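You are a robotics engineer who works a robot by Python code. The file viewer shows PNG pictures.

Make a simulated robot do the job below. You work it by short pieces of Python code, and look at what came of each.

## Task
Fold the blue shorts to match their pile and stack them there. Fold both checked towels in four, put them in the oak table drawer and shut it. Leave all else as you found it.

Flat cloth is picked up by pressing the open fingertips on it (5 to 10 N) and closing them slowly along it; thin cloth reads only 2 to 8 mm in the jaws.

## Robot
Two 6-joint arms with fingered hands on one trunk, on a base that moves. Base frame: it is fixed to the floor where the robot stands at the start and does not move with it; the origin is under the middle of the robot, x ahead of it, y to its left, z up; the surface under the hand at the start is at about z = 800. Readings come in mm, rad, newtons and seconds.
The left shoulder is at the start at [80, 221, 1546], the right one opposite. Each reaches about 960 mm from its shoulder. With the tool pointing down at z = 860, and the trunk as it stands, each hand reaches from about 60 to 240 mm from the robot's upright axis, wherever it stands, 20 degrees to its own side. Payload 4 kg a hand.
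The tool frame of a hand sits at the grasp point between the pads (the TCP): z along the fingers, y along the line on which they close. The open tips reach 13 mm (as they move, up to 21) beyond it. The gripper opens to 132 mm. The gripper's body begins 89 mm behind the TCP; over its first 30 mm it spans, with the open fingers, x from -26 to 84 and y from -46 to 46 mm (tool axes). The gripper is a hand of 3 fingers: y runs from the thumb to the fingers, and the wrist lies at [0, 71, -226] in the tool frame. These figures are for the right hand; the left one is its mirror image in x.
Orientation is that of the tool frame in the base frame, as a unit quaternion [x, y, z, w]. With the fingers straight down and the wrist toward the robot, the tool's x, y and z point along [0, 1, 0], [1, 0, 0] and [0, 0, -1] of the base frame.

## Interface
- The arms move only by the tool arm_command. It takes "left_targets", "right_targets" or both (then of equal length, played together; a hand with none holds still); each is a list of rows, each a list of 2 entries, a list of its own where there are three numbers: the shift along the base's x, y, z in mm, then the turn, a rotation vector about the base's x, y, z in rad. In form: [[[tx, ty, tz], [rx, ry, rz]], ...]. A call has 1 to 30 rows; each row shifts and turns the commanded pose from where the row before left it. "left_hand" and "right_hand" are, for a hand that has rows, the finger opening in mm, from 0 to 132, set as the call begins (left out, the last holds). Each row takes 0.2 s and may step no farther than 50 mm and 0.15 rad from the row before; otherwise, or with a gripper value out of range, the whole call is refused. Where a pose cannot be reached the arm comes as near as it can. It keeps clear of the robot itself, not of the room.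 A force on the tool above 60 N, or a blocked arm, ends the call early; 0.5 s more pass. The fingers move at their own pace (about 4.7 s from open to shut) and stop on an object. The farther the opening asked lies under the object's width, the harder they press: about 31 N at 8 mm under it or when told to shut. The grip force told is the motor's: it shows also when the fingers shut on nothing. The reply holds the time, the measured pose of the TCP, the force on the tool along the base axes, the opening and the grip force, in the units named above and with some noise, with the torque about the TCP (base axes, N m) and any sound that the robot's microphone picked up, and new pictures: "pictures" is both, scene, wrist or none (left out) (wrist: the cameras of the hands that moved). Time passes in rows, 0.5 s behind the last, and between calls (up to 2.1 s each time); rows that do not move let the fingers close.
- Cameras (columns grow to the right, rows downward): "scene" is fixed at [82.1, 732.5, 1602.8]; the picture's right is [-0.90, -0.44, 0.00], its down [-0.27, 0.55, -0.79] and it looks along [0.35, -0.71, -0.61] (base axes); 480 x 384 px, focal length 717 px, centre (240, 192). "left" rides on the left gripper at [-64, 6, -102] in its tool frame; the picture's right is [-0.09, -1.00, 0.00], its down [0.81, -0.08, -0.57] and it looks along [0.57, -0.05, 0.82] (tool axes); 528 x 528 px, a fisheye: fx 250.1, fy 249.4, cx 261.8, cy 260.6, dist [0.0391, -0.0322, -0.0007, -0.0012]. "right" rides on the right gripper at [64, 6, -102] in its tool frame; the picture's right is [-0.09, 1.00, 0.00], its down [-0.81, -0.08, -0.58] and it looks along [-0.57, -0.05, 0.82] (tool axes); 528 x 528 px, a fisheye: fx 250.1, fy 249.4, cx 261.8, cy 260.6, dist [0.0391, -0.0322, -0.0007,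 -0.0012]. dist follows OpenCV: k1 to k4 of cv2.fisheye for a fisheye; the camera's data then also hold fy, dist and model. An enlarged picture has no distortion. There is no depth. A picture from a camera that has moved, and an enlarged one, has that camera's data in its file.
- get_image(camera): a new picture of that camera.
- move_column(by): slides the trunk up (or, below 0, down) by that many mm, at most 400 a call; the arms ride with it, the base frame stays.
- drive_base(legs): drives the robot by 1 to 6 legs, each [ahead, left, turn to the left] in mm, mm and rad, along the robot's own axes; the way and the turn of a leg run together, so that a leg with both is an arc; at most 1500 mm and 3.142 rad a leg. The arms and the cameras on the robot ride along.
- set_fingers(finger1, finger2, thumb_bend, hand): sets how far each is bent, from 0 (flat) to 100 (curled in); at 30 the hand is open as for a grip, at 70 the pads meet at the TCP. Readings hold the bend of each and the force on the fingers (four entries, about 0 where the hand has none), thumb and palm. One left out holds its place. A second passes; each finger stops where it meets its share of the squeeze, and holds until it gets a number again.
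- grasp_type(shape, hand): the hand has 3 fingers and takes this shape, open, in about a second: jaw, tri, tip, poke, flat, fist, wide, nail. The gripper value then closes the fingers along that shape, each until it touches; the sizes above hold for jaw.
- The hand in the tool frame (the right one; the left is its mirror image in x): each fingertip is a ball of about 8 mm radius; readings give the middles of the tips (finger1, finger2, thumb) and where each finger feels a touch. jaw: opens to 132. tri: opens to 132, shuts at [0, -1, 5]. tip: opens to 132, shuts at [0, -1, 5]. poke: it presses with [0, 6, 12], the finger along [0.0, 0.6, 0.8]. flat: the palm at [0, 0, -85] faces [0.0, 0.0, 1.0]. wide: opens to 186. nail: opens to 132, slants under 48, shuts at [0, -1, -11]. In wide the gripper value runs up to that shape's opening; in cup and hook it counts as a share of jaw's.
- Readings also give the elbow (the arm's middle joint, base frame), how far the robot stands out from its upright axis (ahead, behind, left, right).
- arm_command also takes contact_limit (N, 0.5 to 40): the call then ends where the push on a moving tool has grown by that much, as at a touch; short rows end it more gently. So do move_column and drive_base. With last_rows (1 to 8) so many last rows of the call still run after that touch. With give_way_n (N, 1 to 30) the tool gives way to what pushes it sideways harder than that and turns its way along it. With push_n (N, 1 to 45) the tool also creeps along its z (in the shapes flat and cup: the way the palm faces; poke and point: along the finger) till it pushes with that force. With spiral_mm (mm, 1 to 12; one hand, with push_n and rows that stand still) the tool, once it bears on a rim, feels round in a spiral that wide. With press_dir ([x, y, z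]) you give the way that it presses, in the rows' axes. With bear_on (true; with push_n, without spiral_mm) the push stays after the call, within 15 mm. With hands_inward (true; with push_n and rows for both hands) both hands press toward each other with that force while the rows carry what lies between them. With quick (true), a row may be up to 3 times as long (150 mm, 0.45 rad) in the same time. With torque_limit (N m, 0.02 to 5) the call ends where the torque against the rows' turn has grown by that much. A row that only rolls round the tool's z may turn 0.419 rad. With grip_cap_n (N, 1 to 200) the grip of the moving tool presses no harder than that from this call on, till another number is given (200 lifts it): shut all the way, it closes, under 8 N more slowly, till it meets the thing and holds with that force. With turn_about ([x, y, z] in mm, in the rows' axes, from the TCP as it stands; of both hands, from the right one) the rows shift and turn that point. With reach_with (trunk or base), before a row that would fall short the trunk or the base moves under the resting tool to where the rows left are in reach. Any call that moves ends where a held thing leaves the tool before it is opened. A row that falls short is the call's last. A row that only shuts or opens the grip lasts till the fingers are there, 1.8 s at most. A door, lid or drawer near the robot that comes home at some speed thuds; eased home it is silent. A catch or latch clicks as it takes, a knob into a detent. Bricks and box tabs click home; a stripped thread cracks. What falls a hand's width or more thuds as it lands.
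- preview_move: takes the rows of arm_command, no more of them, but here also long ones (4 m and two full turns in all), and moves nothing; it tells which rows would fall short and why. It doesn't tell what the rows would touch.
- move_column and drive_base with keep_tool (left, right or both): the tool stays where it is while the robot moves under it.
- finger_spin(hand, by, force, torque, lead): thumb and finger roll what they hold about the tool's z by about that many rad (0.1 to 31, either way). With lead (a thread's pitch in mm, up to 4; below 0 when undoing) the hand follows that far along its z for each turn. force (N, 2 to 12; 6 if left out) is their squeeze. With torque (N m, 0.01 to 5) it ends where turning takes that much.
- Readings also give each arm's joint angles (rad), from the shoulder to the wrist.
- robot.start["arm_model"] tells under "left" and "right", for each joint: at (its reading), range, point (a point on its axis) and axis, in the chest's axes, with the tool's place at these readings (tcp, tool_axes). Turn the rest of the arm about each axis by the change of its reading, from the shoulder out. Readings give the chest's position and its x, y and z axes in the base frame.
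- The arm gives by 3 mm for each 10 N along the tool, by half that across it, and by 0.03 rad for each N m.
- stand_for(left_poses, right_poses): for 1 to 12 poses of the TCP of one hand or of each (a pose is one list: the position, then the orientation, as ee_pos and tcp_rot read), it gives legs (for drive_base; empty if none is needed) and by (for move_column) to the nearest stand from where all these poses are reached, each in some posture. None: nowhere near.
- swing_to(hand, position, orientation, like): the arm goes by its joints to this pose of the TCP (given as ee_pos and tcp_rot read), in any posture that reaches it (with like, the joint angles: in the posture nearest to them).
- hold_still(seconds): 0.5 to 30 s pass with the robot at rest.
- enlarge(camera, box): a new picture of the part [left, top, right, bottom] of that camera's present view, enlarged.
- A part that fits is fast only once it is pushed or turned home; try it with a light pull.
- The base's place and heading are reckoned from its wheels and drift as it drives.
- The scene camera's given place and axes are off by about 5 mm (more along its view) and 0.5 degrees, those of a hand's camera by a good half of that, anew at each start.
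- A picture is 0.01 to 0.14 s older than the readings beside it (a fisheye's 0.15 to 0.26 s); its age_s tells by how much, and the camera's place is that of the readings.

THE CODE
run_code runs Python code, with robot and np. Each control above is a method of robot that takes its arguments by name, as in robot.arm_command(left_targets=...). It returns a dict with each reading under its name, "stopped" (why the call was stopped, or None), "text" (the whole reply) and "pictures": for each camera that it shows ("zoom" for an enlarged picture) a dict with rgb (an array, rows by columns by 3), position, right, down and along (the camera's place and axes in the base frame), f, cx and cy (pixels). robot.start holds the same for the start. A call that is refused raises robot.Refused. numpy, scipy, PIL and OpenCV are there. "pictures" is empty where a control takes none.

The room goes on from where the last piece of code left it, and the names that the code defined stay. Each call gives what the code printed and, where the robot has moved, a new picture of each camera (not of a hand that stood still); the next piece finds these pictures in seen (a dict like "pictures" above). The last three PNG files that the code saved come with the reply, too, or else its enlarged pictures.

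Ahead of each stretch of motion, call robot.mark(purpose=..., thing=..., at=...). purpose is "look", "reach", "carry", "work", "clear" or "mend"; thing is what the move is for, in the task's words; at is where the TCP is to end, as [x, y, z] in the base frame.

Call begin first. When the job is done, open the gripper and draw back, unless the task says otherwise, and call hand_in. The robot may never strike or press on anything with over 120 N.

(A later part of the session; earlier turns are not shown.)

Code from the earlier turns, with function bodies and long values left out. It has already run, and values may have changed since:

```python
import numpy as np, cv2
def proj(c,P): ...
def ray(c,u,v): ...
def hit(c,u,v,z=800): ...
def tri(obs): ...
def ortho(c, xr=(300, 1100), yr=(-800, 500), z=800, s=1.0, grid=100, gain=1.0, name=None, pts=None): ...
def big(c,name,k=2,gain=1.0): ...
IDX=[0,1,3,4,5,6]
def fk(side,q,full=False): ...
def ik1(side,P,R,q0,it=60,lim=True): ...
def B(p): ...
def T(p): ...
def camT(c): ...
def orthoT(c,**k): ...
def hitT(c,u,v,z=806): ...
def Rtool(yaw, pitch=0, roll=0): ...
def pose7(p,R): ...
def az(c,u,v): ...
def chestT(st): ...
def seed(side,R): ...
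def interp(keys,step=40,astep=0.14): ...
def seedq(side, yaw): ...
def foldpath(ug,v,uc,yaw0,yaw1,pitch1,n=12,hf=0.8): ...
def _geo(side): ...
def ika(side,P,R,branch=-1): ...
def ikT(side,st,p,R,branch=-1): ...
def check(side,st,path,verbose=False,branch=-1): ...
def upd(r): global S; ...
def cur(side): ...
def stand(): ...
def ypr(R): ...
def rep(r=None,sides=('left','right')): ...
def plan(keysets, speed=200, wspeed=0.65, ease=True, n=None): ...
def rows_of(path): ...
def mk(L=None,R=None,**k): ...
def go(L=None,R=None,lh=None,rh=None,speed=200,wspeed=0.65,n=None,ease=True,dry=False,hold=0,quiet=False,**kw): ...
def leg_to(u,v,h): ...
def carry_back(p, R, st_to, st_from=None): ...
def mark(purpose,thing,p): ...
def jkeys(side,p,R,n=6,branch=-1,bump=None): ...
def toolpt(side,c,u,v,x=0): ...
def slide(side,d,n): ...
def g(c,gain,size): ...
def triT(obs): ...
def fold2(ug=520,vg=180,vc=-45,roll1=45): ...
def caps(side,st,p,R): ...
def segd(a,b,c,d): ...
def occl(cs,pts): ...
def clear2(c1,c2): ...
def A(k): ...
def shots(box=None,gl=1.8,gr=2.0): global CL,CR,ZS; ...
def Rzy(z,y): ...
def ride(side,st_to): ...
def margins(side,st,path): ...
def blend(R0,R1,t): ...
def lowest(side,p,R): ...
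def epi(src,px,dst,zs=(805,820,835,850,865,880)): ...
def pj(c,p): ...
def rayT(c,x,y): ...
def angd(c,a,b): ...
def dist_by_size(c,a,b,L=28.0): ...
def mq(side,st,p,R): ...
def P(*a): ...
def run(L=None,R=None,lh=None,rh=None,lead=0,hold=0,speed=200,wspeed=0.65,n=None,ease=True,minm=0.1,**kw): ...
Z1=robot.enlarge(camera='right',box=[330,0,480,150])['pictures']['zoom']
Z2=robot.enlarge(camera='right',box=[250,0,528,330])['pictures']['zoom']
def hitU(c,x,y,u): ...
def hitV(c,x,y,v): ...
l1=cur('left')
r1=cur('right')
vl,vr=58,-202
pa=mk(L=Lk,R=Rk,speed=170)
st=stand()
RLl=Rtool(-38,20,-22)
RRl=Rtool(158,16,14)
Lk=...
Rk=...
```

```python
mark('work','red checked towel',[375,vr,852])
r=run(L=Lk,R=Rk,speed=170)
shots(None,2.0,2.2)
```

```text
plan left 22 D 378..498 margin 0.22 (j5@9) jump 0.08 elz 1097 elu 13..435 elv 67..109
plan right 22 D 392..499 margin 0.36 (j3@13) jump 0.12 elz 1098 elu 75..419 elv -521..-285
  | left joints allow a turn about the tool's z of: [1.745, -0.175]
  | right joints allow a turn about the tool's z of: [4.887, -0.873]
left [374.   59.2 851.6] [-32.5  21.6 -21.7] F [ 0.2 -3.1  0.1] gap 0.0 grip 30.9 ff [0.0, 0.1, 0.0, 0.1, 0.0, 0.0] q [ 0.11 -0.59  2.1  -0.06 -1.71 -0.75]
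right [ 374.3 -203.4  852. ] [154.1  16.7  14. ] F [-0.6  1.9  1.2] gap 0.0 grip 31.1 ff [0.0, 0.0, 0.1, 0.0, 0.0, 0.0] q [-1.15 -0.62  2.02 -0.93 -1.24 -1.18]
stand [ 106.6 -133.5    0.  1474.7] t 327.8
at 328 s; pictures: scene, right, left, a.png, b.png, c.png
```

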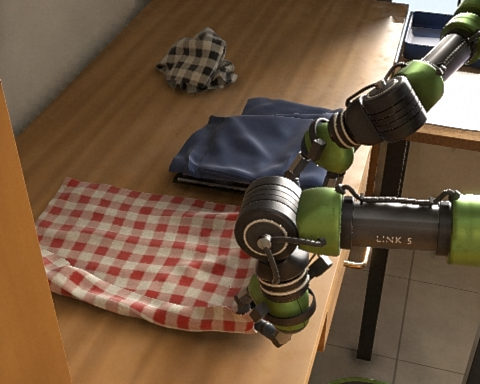

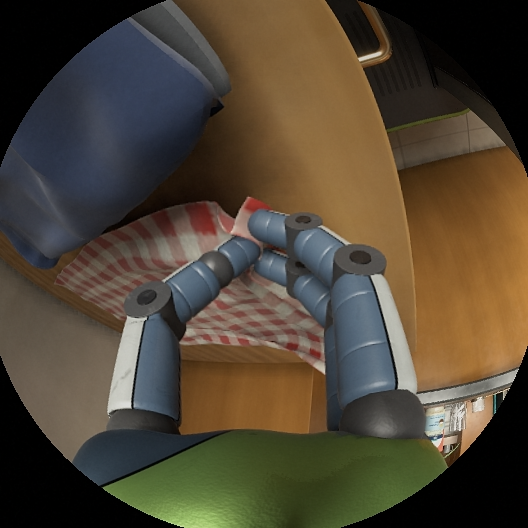

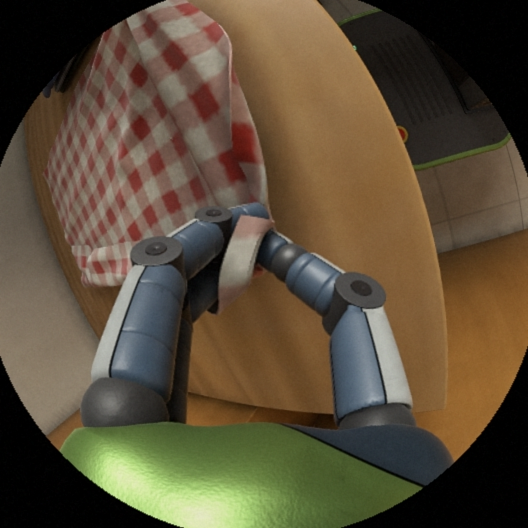

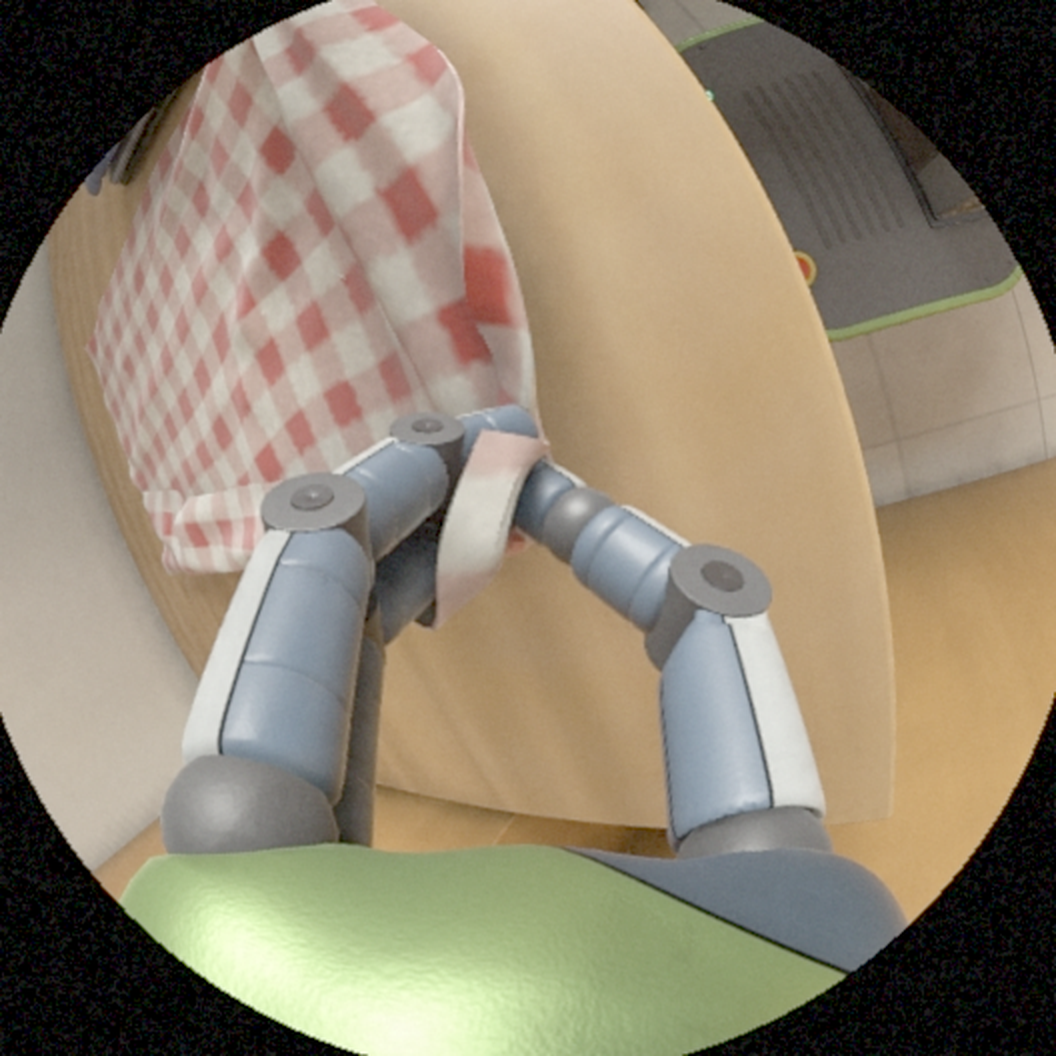

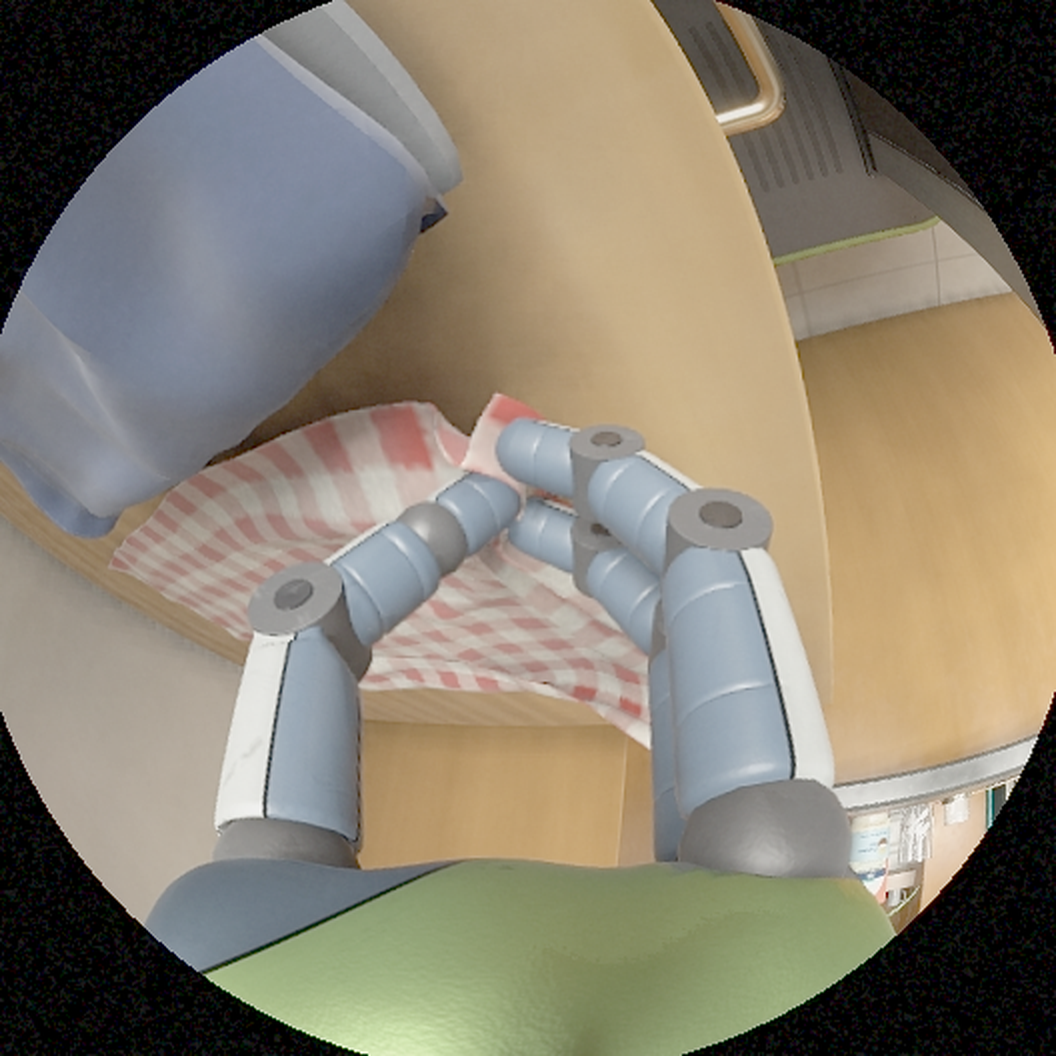

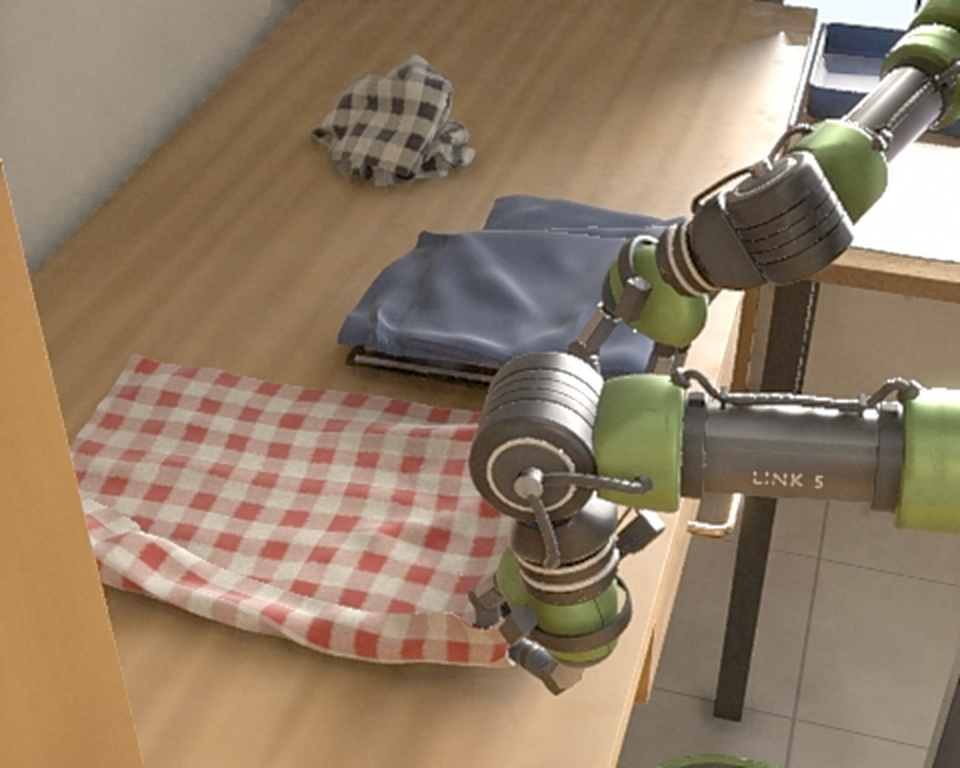

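```python
ZS=robot.enlarge(camera='scene',box=[10,160,290,384])['pictures']['zoom']; big(ZS,'a.png',2,1.7)
orthoT(ZS,xr=(300,900),yr=(-300,200),z=804,s=1.8,name='b.png',gain=1.7,grid=50)
Z1=robot.enlarge(camera='left',box=[30,160,200,330])['pictures']['zoom']; big(Z1,'c.png',2,1.8)
```

```text
at 328 s; pictures: a.png, b.png, c.png
```

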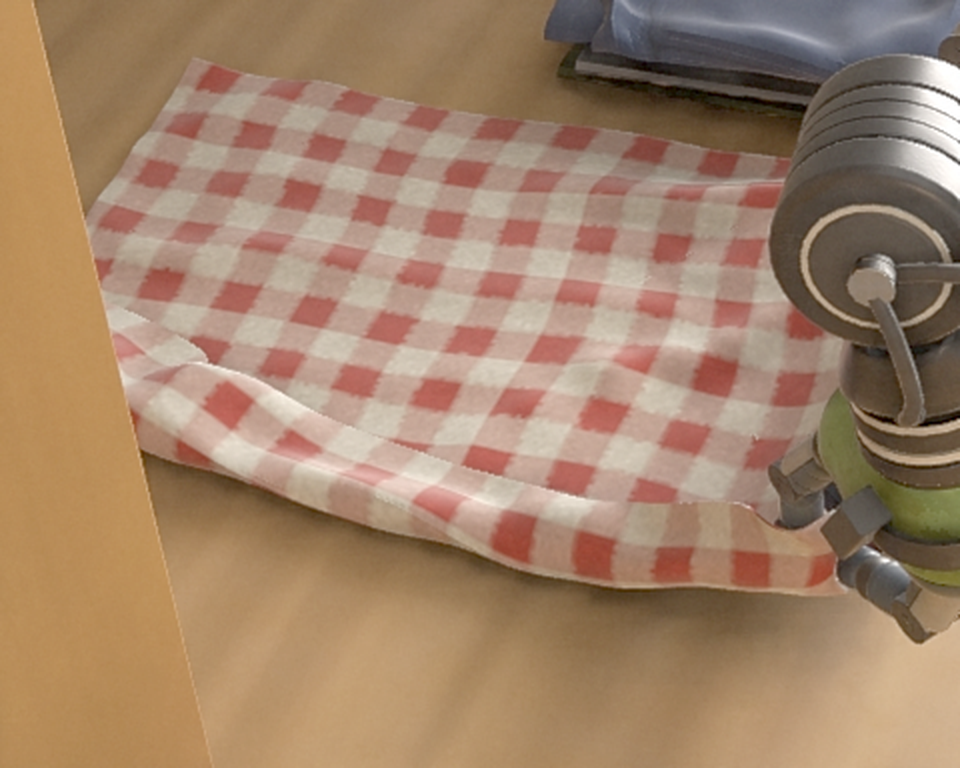

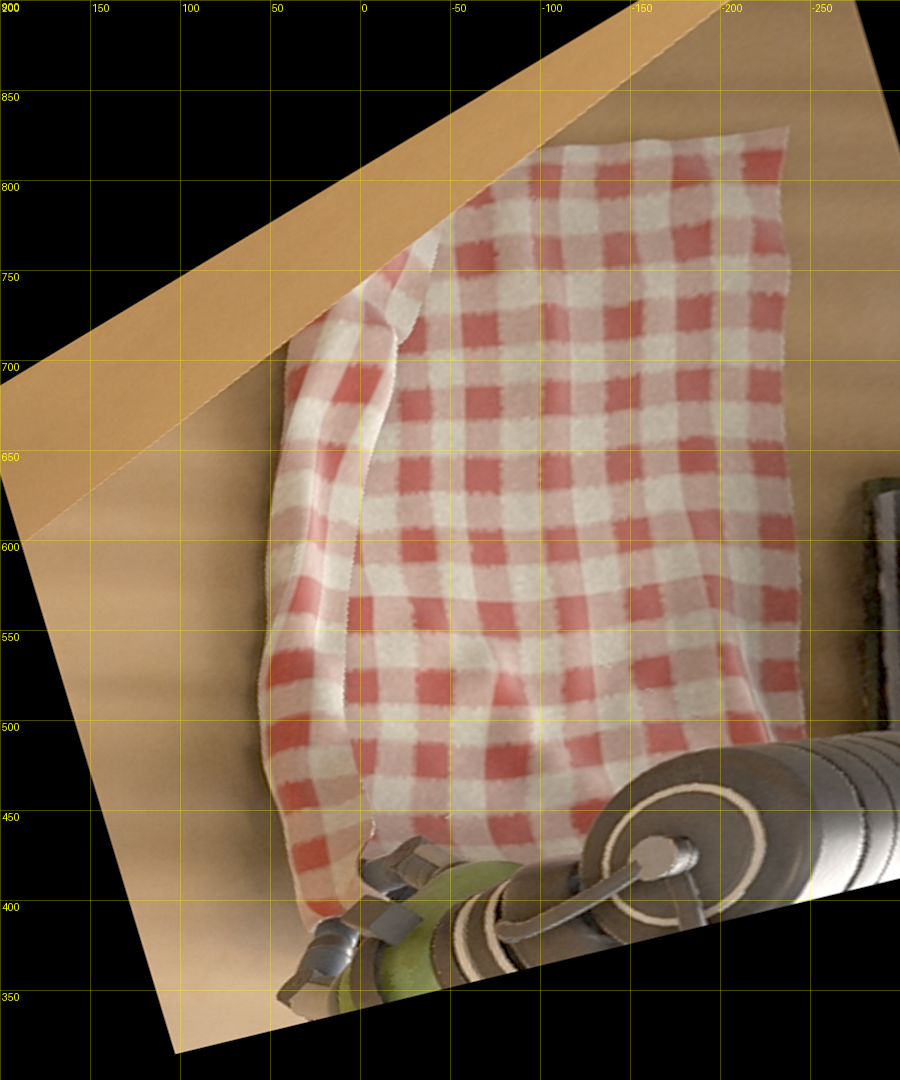

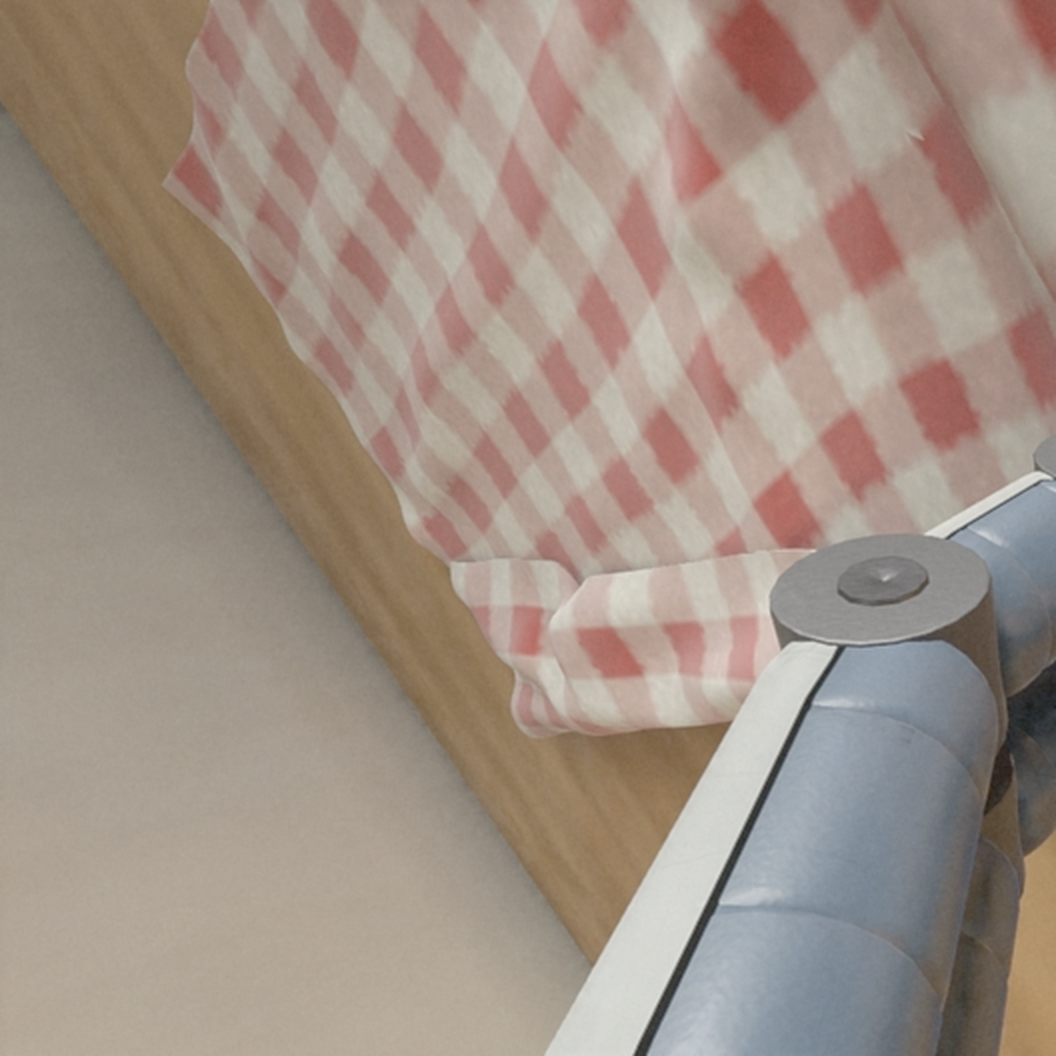

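```python
print('kink',triT([(Z1,582/2,582/2),(ZS,205/2,360/2)]))
print('red sq',triT([(Z1,608/2,650/2),(ZS,230/2,405/2)]))
print('red sq far',triT([(Z1,528/2,630/2),(ZS,122/2,345/2)]))
for z in (803,808,815): print(z,'t1',np.round(hitT(Z1,452/2,563/2,z)),'fold end',np.round(hitT(Z1,515/2,715/2,z)),'t2',np.round(hitT(Z1,163/2,183/2,z)))
print('t2 scene',np.round(hitT(ZS,195/2,58/2,803)))
Z2=robot.enlarge(camera='left',box=[60,220,150,310])['pictures']['zoom']; big(Z2,'a.png',2,1.8)
Z3=robot.enlarge(camera='right',box=[160,290,340,400])['pictures']['zoom']; big(Z3,'b.png',2,1.8)
Z4=robot.enlarge(camera='scene',box=[200,260,310,360])['pictures']['zoom']; big(Z4,'c.png',2,1.8)
```

```text
kink (array([704.9, -12.4, 805.3]), array([6.4, 6.4]))
red sq (array([674. ,  18.5, 818.4]), array([3., 3.]))
red sq far (array([742.2,  -4.5, 814.8]), array([4.2, 4.2]))
803 t1 [802. -45. 803.] fold end [841.  24. 803.] t2 [ 846. -232.  803.]
808 t1 [785. -42. 808.] fold end [823.  24. 808.] t2 [ 827. -222.  808.]
815 t1 [761. -38. 815.] fold end [797.  25. 815.] t2 [ 802. -209.  815.]
t2 scene [ 829. -239.  803.]
at 328 s; pictures: a.png, b.png, c.png
```

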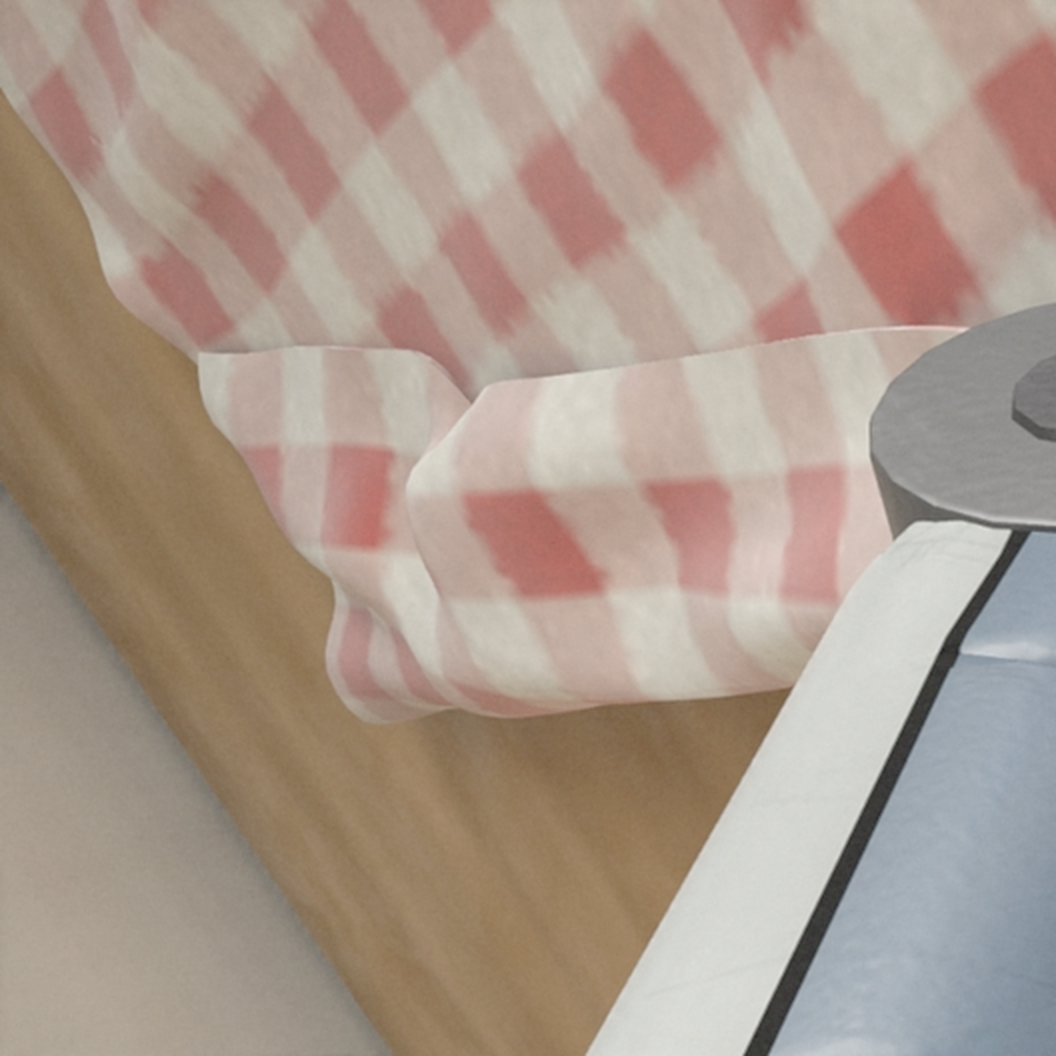

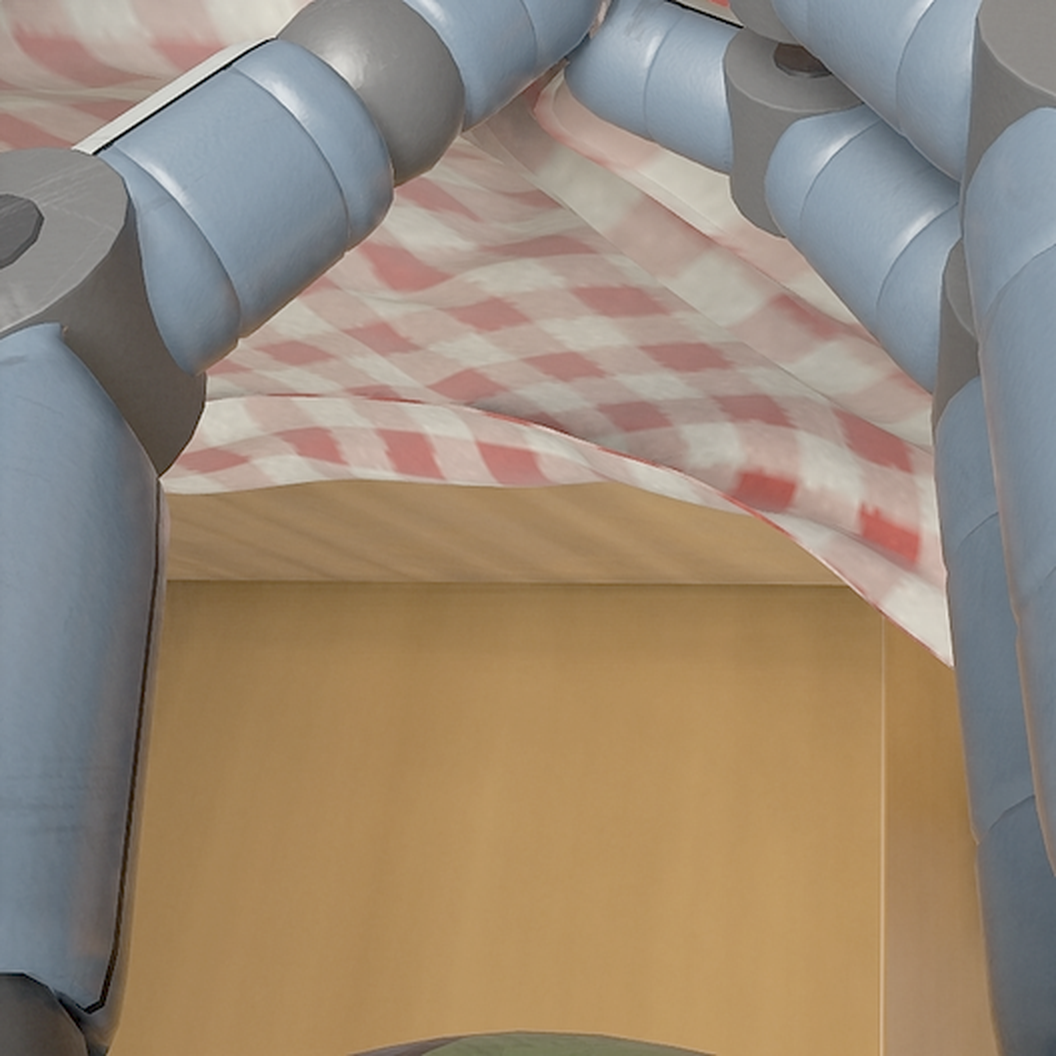

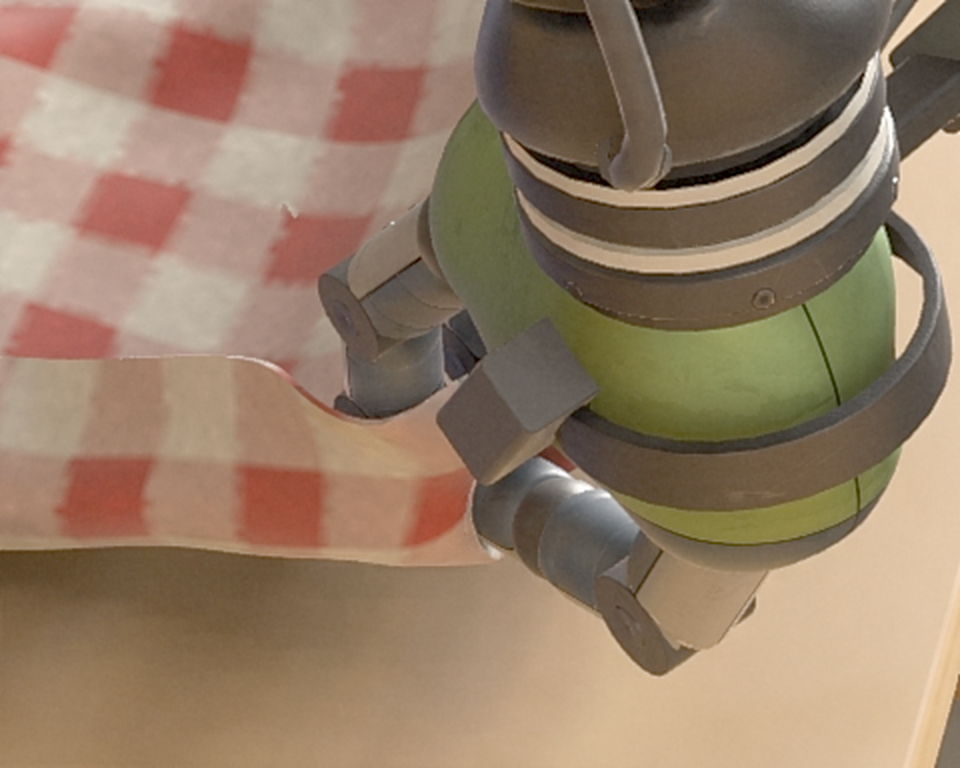

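```python
st=stand()
RLr=Rtool(-85,8,-40); RRr=Rtool(160,8,8)
print(lowest('left',P(366,70,848),RLr),lowest('right',P(362,-204,826),RRr))
for side,p,o in [('left',(800,95,815),(-165,0,0)),('left',(800,95,815),(-175,0,0)),('left',(365,95,832),(-165,15,-8)),('left',(365,95,832),(-150,15,-8)),('right',(800,-218,815),(175,0,0)),('right',(365,-218,832),(170,15,8)),('left',(705,10,820),(-165,0,0)),('left',(705,10,820),(-15,0,0)),('left',(740,-10,820),(-90,0,20))]:
    m=mq(side,st,p,Rtool(*o)); print(side,p,o,m[:3],m[3][0])
_=go(L=[(P(366,70,848),RLr)],R=[(P(362,-204,826),RRr)],dry=True)
```

```text
833.1692907377252 809.3376315773846
left (800, 95, 815) (-165, 0, 0) (np.float64(0.33), 6, array([-0.02,  0.55,  0.72, -0.31, -0.62, -2.67])) 698.0
left (800, 95, 815) (-175, 0, 0) (np.float64(0.0), 6, array([ 0.  ,  0.54,  0.74, -0.09, -0.59, -3.  ])) 696.0
left (365, 95, 832) (-165, 15, -8) (np.float64(0.26), 6, array([ 0.32, -0.82,  2.02,  0.55, -0.33,  2.74])) 446.0
left (365, 95, 832) (-150, 15, -8) (np.float64(0.34), 2, array([ 0.03, -0.81,  2.04, -0.56, -0.41, -2.12])) 442.0
right (800, -218, 815) (175, 0, 0) (np.float64(0.48), 6, array([-0.26,  0.65,  0.55, -0.41, -0.57, -2.52])) 711.0
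right (365, -218, 832) (170, 15, 8) (np.float64(0.52), 2, array([-1.14, -0.63,  1.96, -0.99, -1.12, -1.37])) 463.0
left (705, 10, 820) (-165, 0, 0) (np.float64(0.49), 6, array([-0.21,  0.24,  1.23, -0.39, -0.86, -2.51])) 630.0
left (705, 10, 820) (-15, 0, 0) (np.float64(0.25), 5, array([-0.16,  0.84,  0.22, -0.07, -1.76, -0.09])) 734.0
left (740, -10, 820) (-90, 0, 20) (np.float64(0.4), 5, array([-0.41,  0.81,  0.22, -0.92, -1.61, -0.91])) 763.0
plan left 8 rows D 425..444 margin 0.29 (j5@0) jump 0.16 elz 1135 elu 11..36 elv 15..67
plan right 8 rows D 447..464 margin 0.53 (j2@0) jump 0.03 elz 1136 elu 103..105 elv -522..-500
left hand would fall short: row 3, 4, 5, 6, 7, 8 (row 3: the arm would meet the robot's body; short by 1.0 mm and 0.087 rad; no clear posture reaches the last pose from here; it does with the base 71.0 mm ahead and 71.0 to the left; it does with the tool turned by [0.244, 0.087, 0.017] rad about the base axes; with reach_with the robot looks for a place from which the rows are in reach)
left fingertips at the last pose, as now bent (base frame): [[341.0, 119.0, 845.0], [363.0, 128.0, 847.0], [350.0, 128.0, 845.0]]
right fingertips at the last pose, as now bent (base frame): [[384.0, -152.0, 818.0], [388.0, -129.0, 822.0], [397.0, -143.0, 822.0]]
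at 328 s; pictures: scene
```

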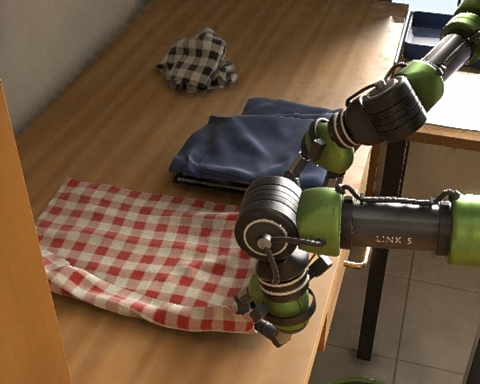

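```python
RLr=Rtool(-80,-6,-38)
print(lowest('left',P(368,70,838),RLr))
_=go(L=[(P(368,70,838),RLr)],R=[(P(362,-204,826),RRr)],dry=True)
```

```text
823.6753919818912
plan left 8 rows D 425..476 margin 0.29 (j5@0) jump 0.17 elz 1114 elu 11..79 elv 48..67
plan right 8 rows D 447..464 margin 0.53 (j2@0) jump 0.03 elz 1136 elu 103..105 elv -522..-500
left hand would fall short: row 4, 5, 6, 7, 8 (row 4: the arm would meet the robot's body; short by 3.0 mm and 0.122 rad; the last pose is in reach with the trunk moved by 50.0 mm; with reach_with the robot looks for a place from which the rows are in reach)
left fingertips at the last pose, as now bent (base frame): [[341.0, 121.0, 838.0], [364.0, 128.0, 834.0], [351.0, 129.0, 835.0]]
right fingertips at the last pose, as now bent (base frame): [[384.0, -152.0, 818.0], [388.0, -129.0, 822.0], [397.0, -143.0, 822.0]]
at 328 s; pictures: scene
```

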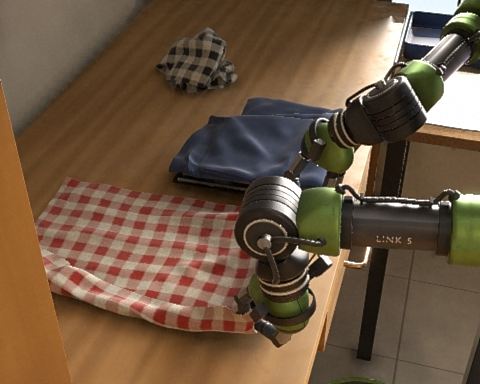

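```python
def pv(L=None,R=None,**k):
    pa=mk(L,R,**k); t=robot.preview_move(**{s+'_targets':rows_of(p)[:30] for s,p in pa.items()})['text']
    return [ln for ln in t.split('\n') if 'fingertips' not in ln]
for o in [(-85,0,-30),(-90,-8,-32),(-85,5,-25)]:
    print(o,check('left',st,mk(L=[(P(368,70,834),Rtool(*o))])['left']),pv(L=[(P(368,70,834),Rtool(*o))]))
```

```text
(-85, 0, -30) D 425..452 margin 0.29 (j5@0) jump 0.14 elz 1127 elu 11..41 elv 58..67 ['every row is in reach']
(-90, -8, -32) D 425..467 margin 0.29 (j5@0) jump 0.16 elz 1118 elu 11..66 elv 56..67 ['every row is in reach']
(-85, 5, -25) D 425..440 margin 0.29 (j5@0) jump 0.12 elz 1137 elu 11..18 elv 67..71 ['every row is in reach']
at 328 s; pictures: scene
```

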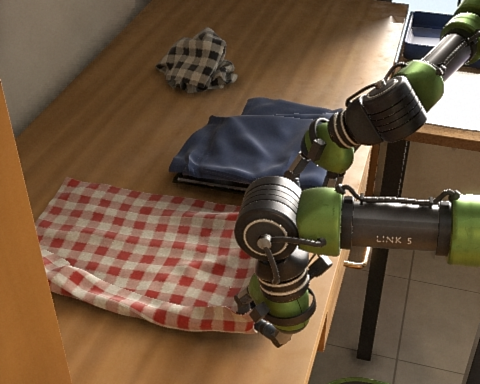

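```python
RLr=Rtool(-88,-5,-31)
mark('work','red checked towel',[368,70,830])
print(lowest('left',P(368,70,830),RLr))
r=run(L=[(P(368,70,830),RLr)],R=[(P(364,-204,826),RRr)],wspeed=0.7)
shots([10,160,340,384],2.0,2.2)
```

```text
816.8612337533436
plan left 8 D 425..465 margin 0.29 (j5@0) jump 0.16 elz 1121 elu 11..57 elv 57..67
plan right 8 D 447..464 margin 0.53 (j2@0) jump 0.03 elz 1135 elu 102..104 elv -522..-499
  | left joints allow a turn about the tool's z of: [0.175, -0.698]
  | right joints allow a turn about the tool's z of: [1.571, -0.873]
left [367.4  70.3 829.5] [-87.6  -5.5 -31.1] F [-0.7 -3.6 -0.3] gap 0.0 grip 31.0 ff [0.0, 0.0, 0.0, 0.0, 0.0, 0.0] q [ 0.19 -0.46  1.96 -0.17 -1.55 -1.78]
right [ 364.4 -204.6  826.5] [159.2   8.1   8.2] F [-0.3  2.3  1.7] gap 0.0 grip 31.1 ff [0.1, 0.0, 0.0, 0.0, 0.0, 0.1] q [-1.08 -0.56  1.96 -0.81 -1.23 -1.42]
stand [ 106.6 -133.5    0.  1474.7] t 330.2
at 331 s; pictures: scene, right, left, a.png, b.png, c.png
```

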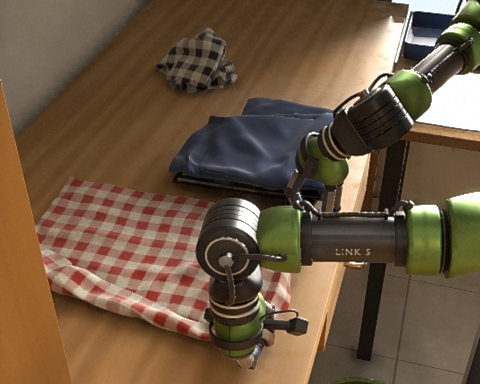

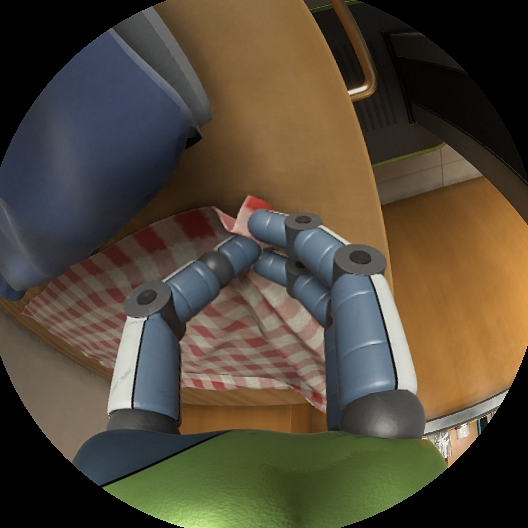

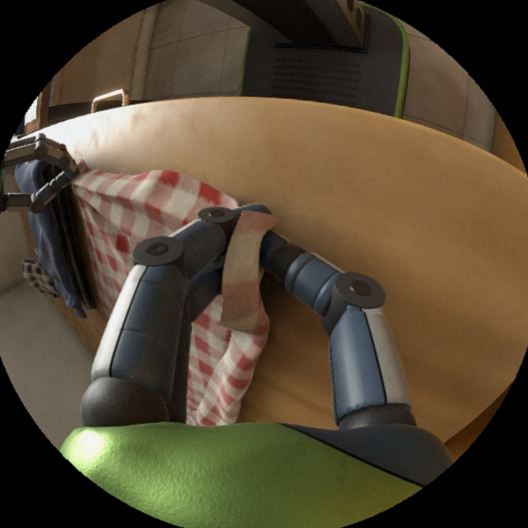

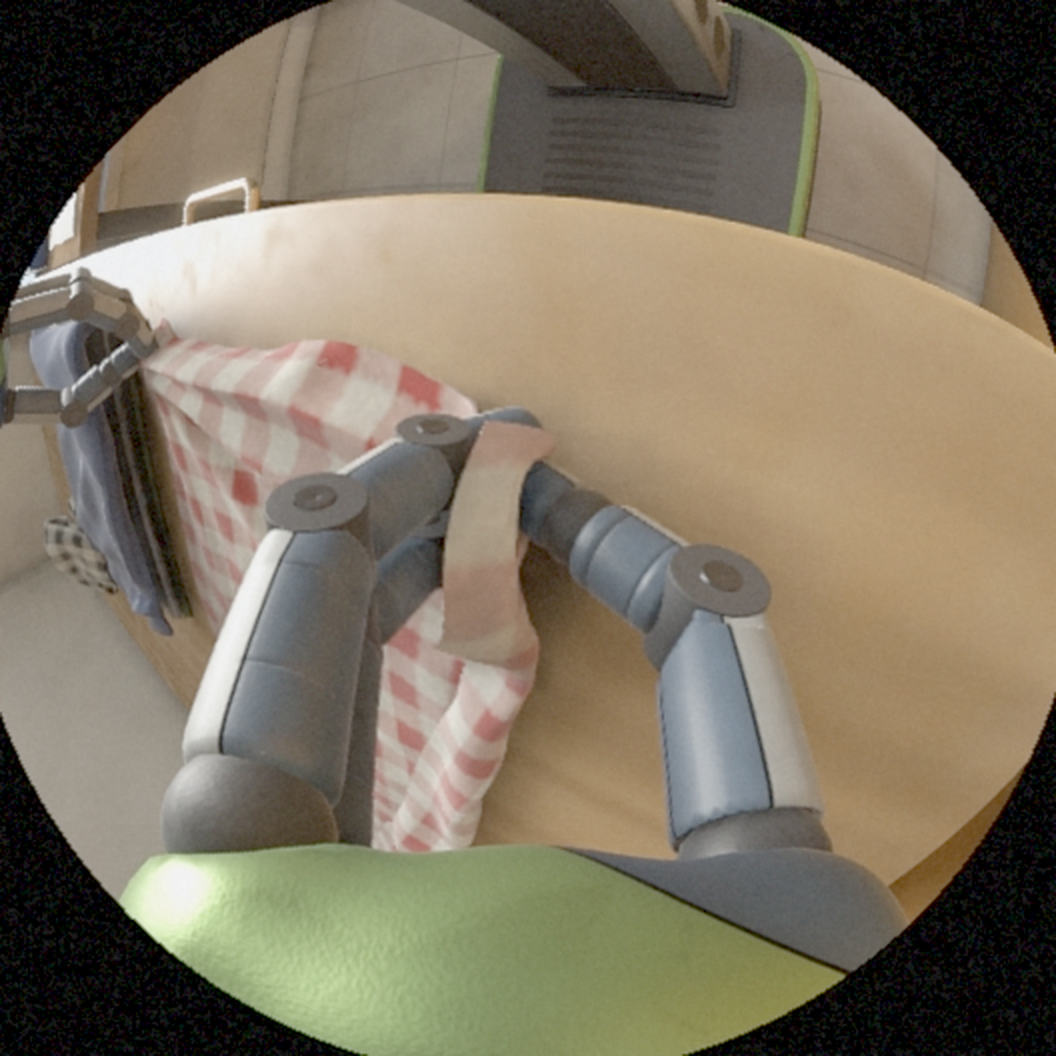

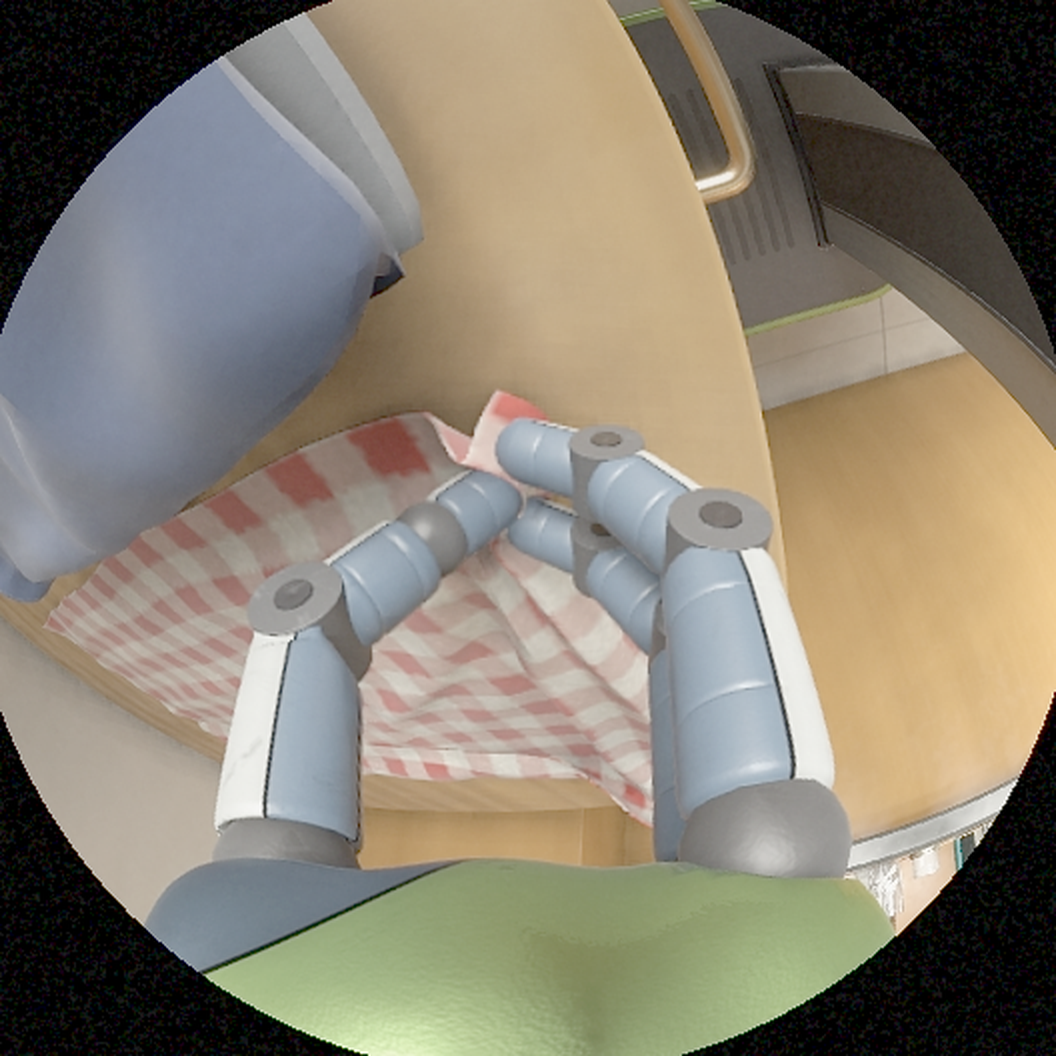

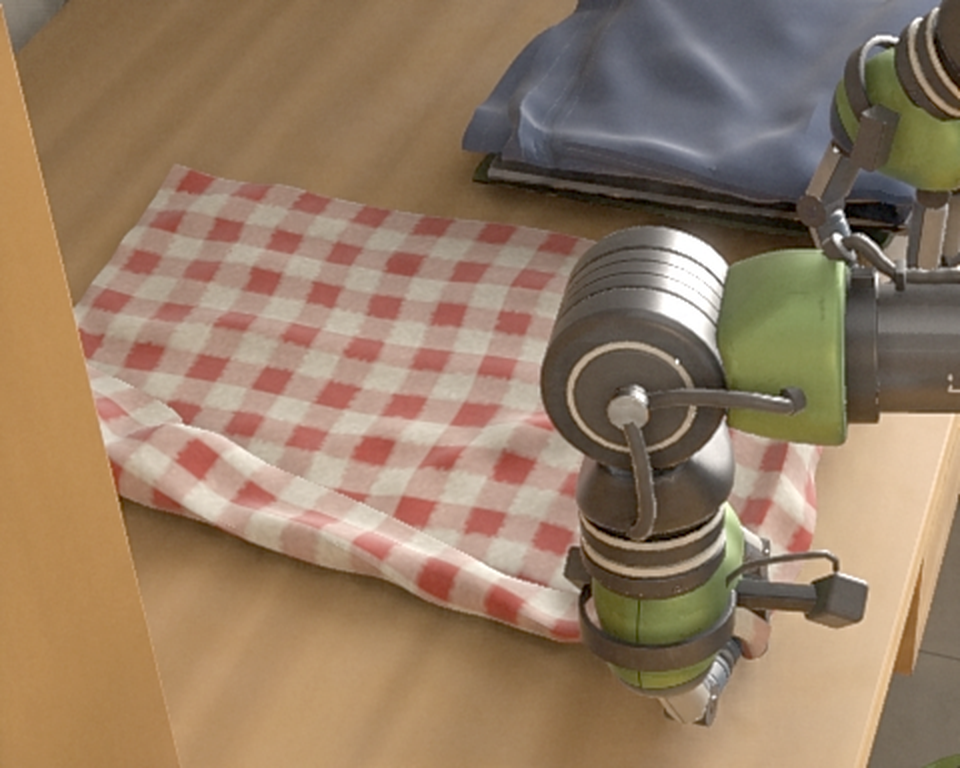

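```python
mark('clear','red checked towel',[385,150,850])
Lk=[(P(369,92,827),Rtool(-88,-4,-20)),(P(372,122,824),Rtool(-90,-2,-8)),(P(378,146,828),Rtool(-92,0,-3)),(P(392,150,870),Rtool(-95,0,0))]
Rk=[(P(362,-204,836),RRr),(P(360,-203,852),RRr),(P(362,-201,872),RRr),(P(385,-200,905),RRr)]
print(pv(L=Lk,R=Rk,speed=90))
r=run(L=Lk,R=Rk,lh=28,rh=32,lead=4,speed=90)
shots([10,160,340,384],2.0,2.2)
```

```text
['every row is in reach']
plan left 9 D 428..465 margin 0.45 (j5@2) jump 0.11 elz 1121 elu 39..56 elv 60..90
plan right 9 D 398..463 margin 0.38 (j3@9) jump 0.06 elz 1135 elu 92..104 elv -507..-489
  | left joints allow a turn about the tool's z of: [0.873, -0.698]
  | right joints allow a turn about the tool's z of: [1.047, -0.873]
left [393.  151.4 870.3] [-95.3  -0.3   0. ] F [-0.4 -0.3 -1.3] gap 28.2 grip 0.1 ff [0.0, 0.0, 0.0, 0.0, 0.1, 0.0] q [-0.03 -0.49  2.08 -0.7  -1.55 -1.64]
right [ 384.3 -199.9  903.3] [158.7   8.1   8. ] F [-0.9 -1.   0.9] gap 33.3 grip 0.1 ff [0.0, 0.0, 0.0, 0.1, 0.0, 0.0] q [-1.   -0.55  2.18 -0.75 -1.34 -1.64]
stand [ 106.6 -133.5    0.  1474.7] t 335.3
at 335 s; pictures: scene, right, left, a.png, b.png, c.png
```

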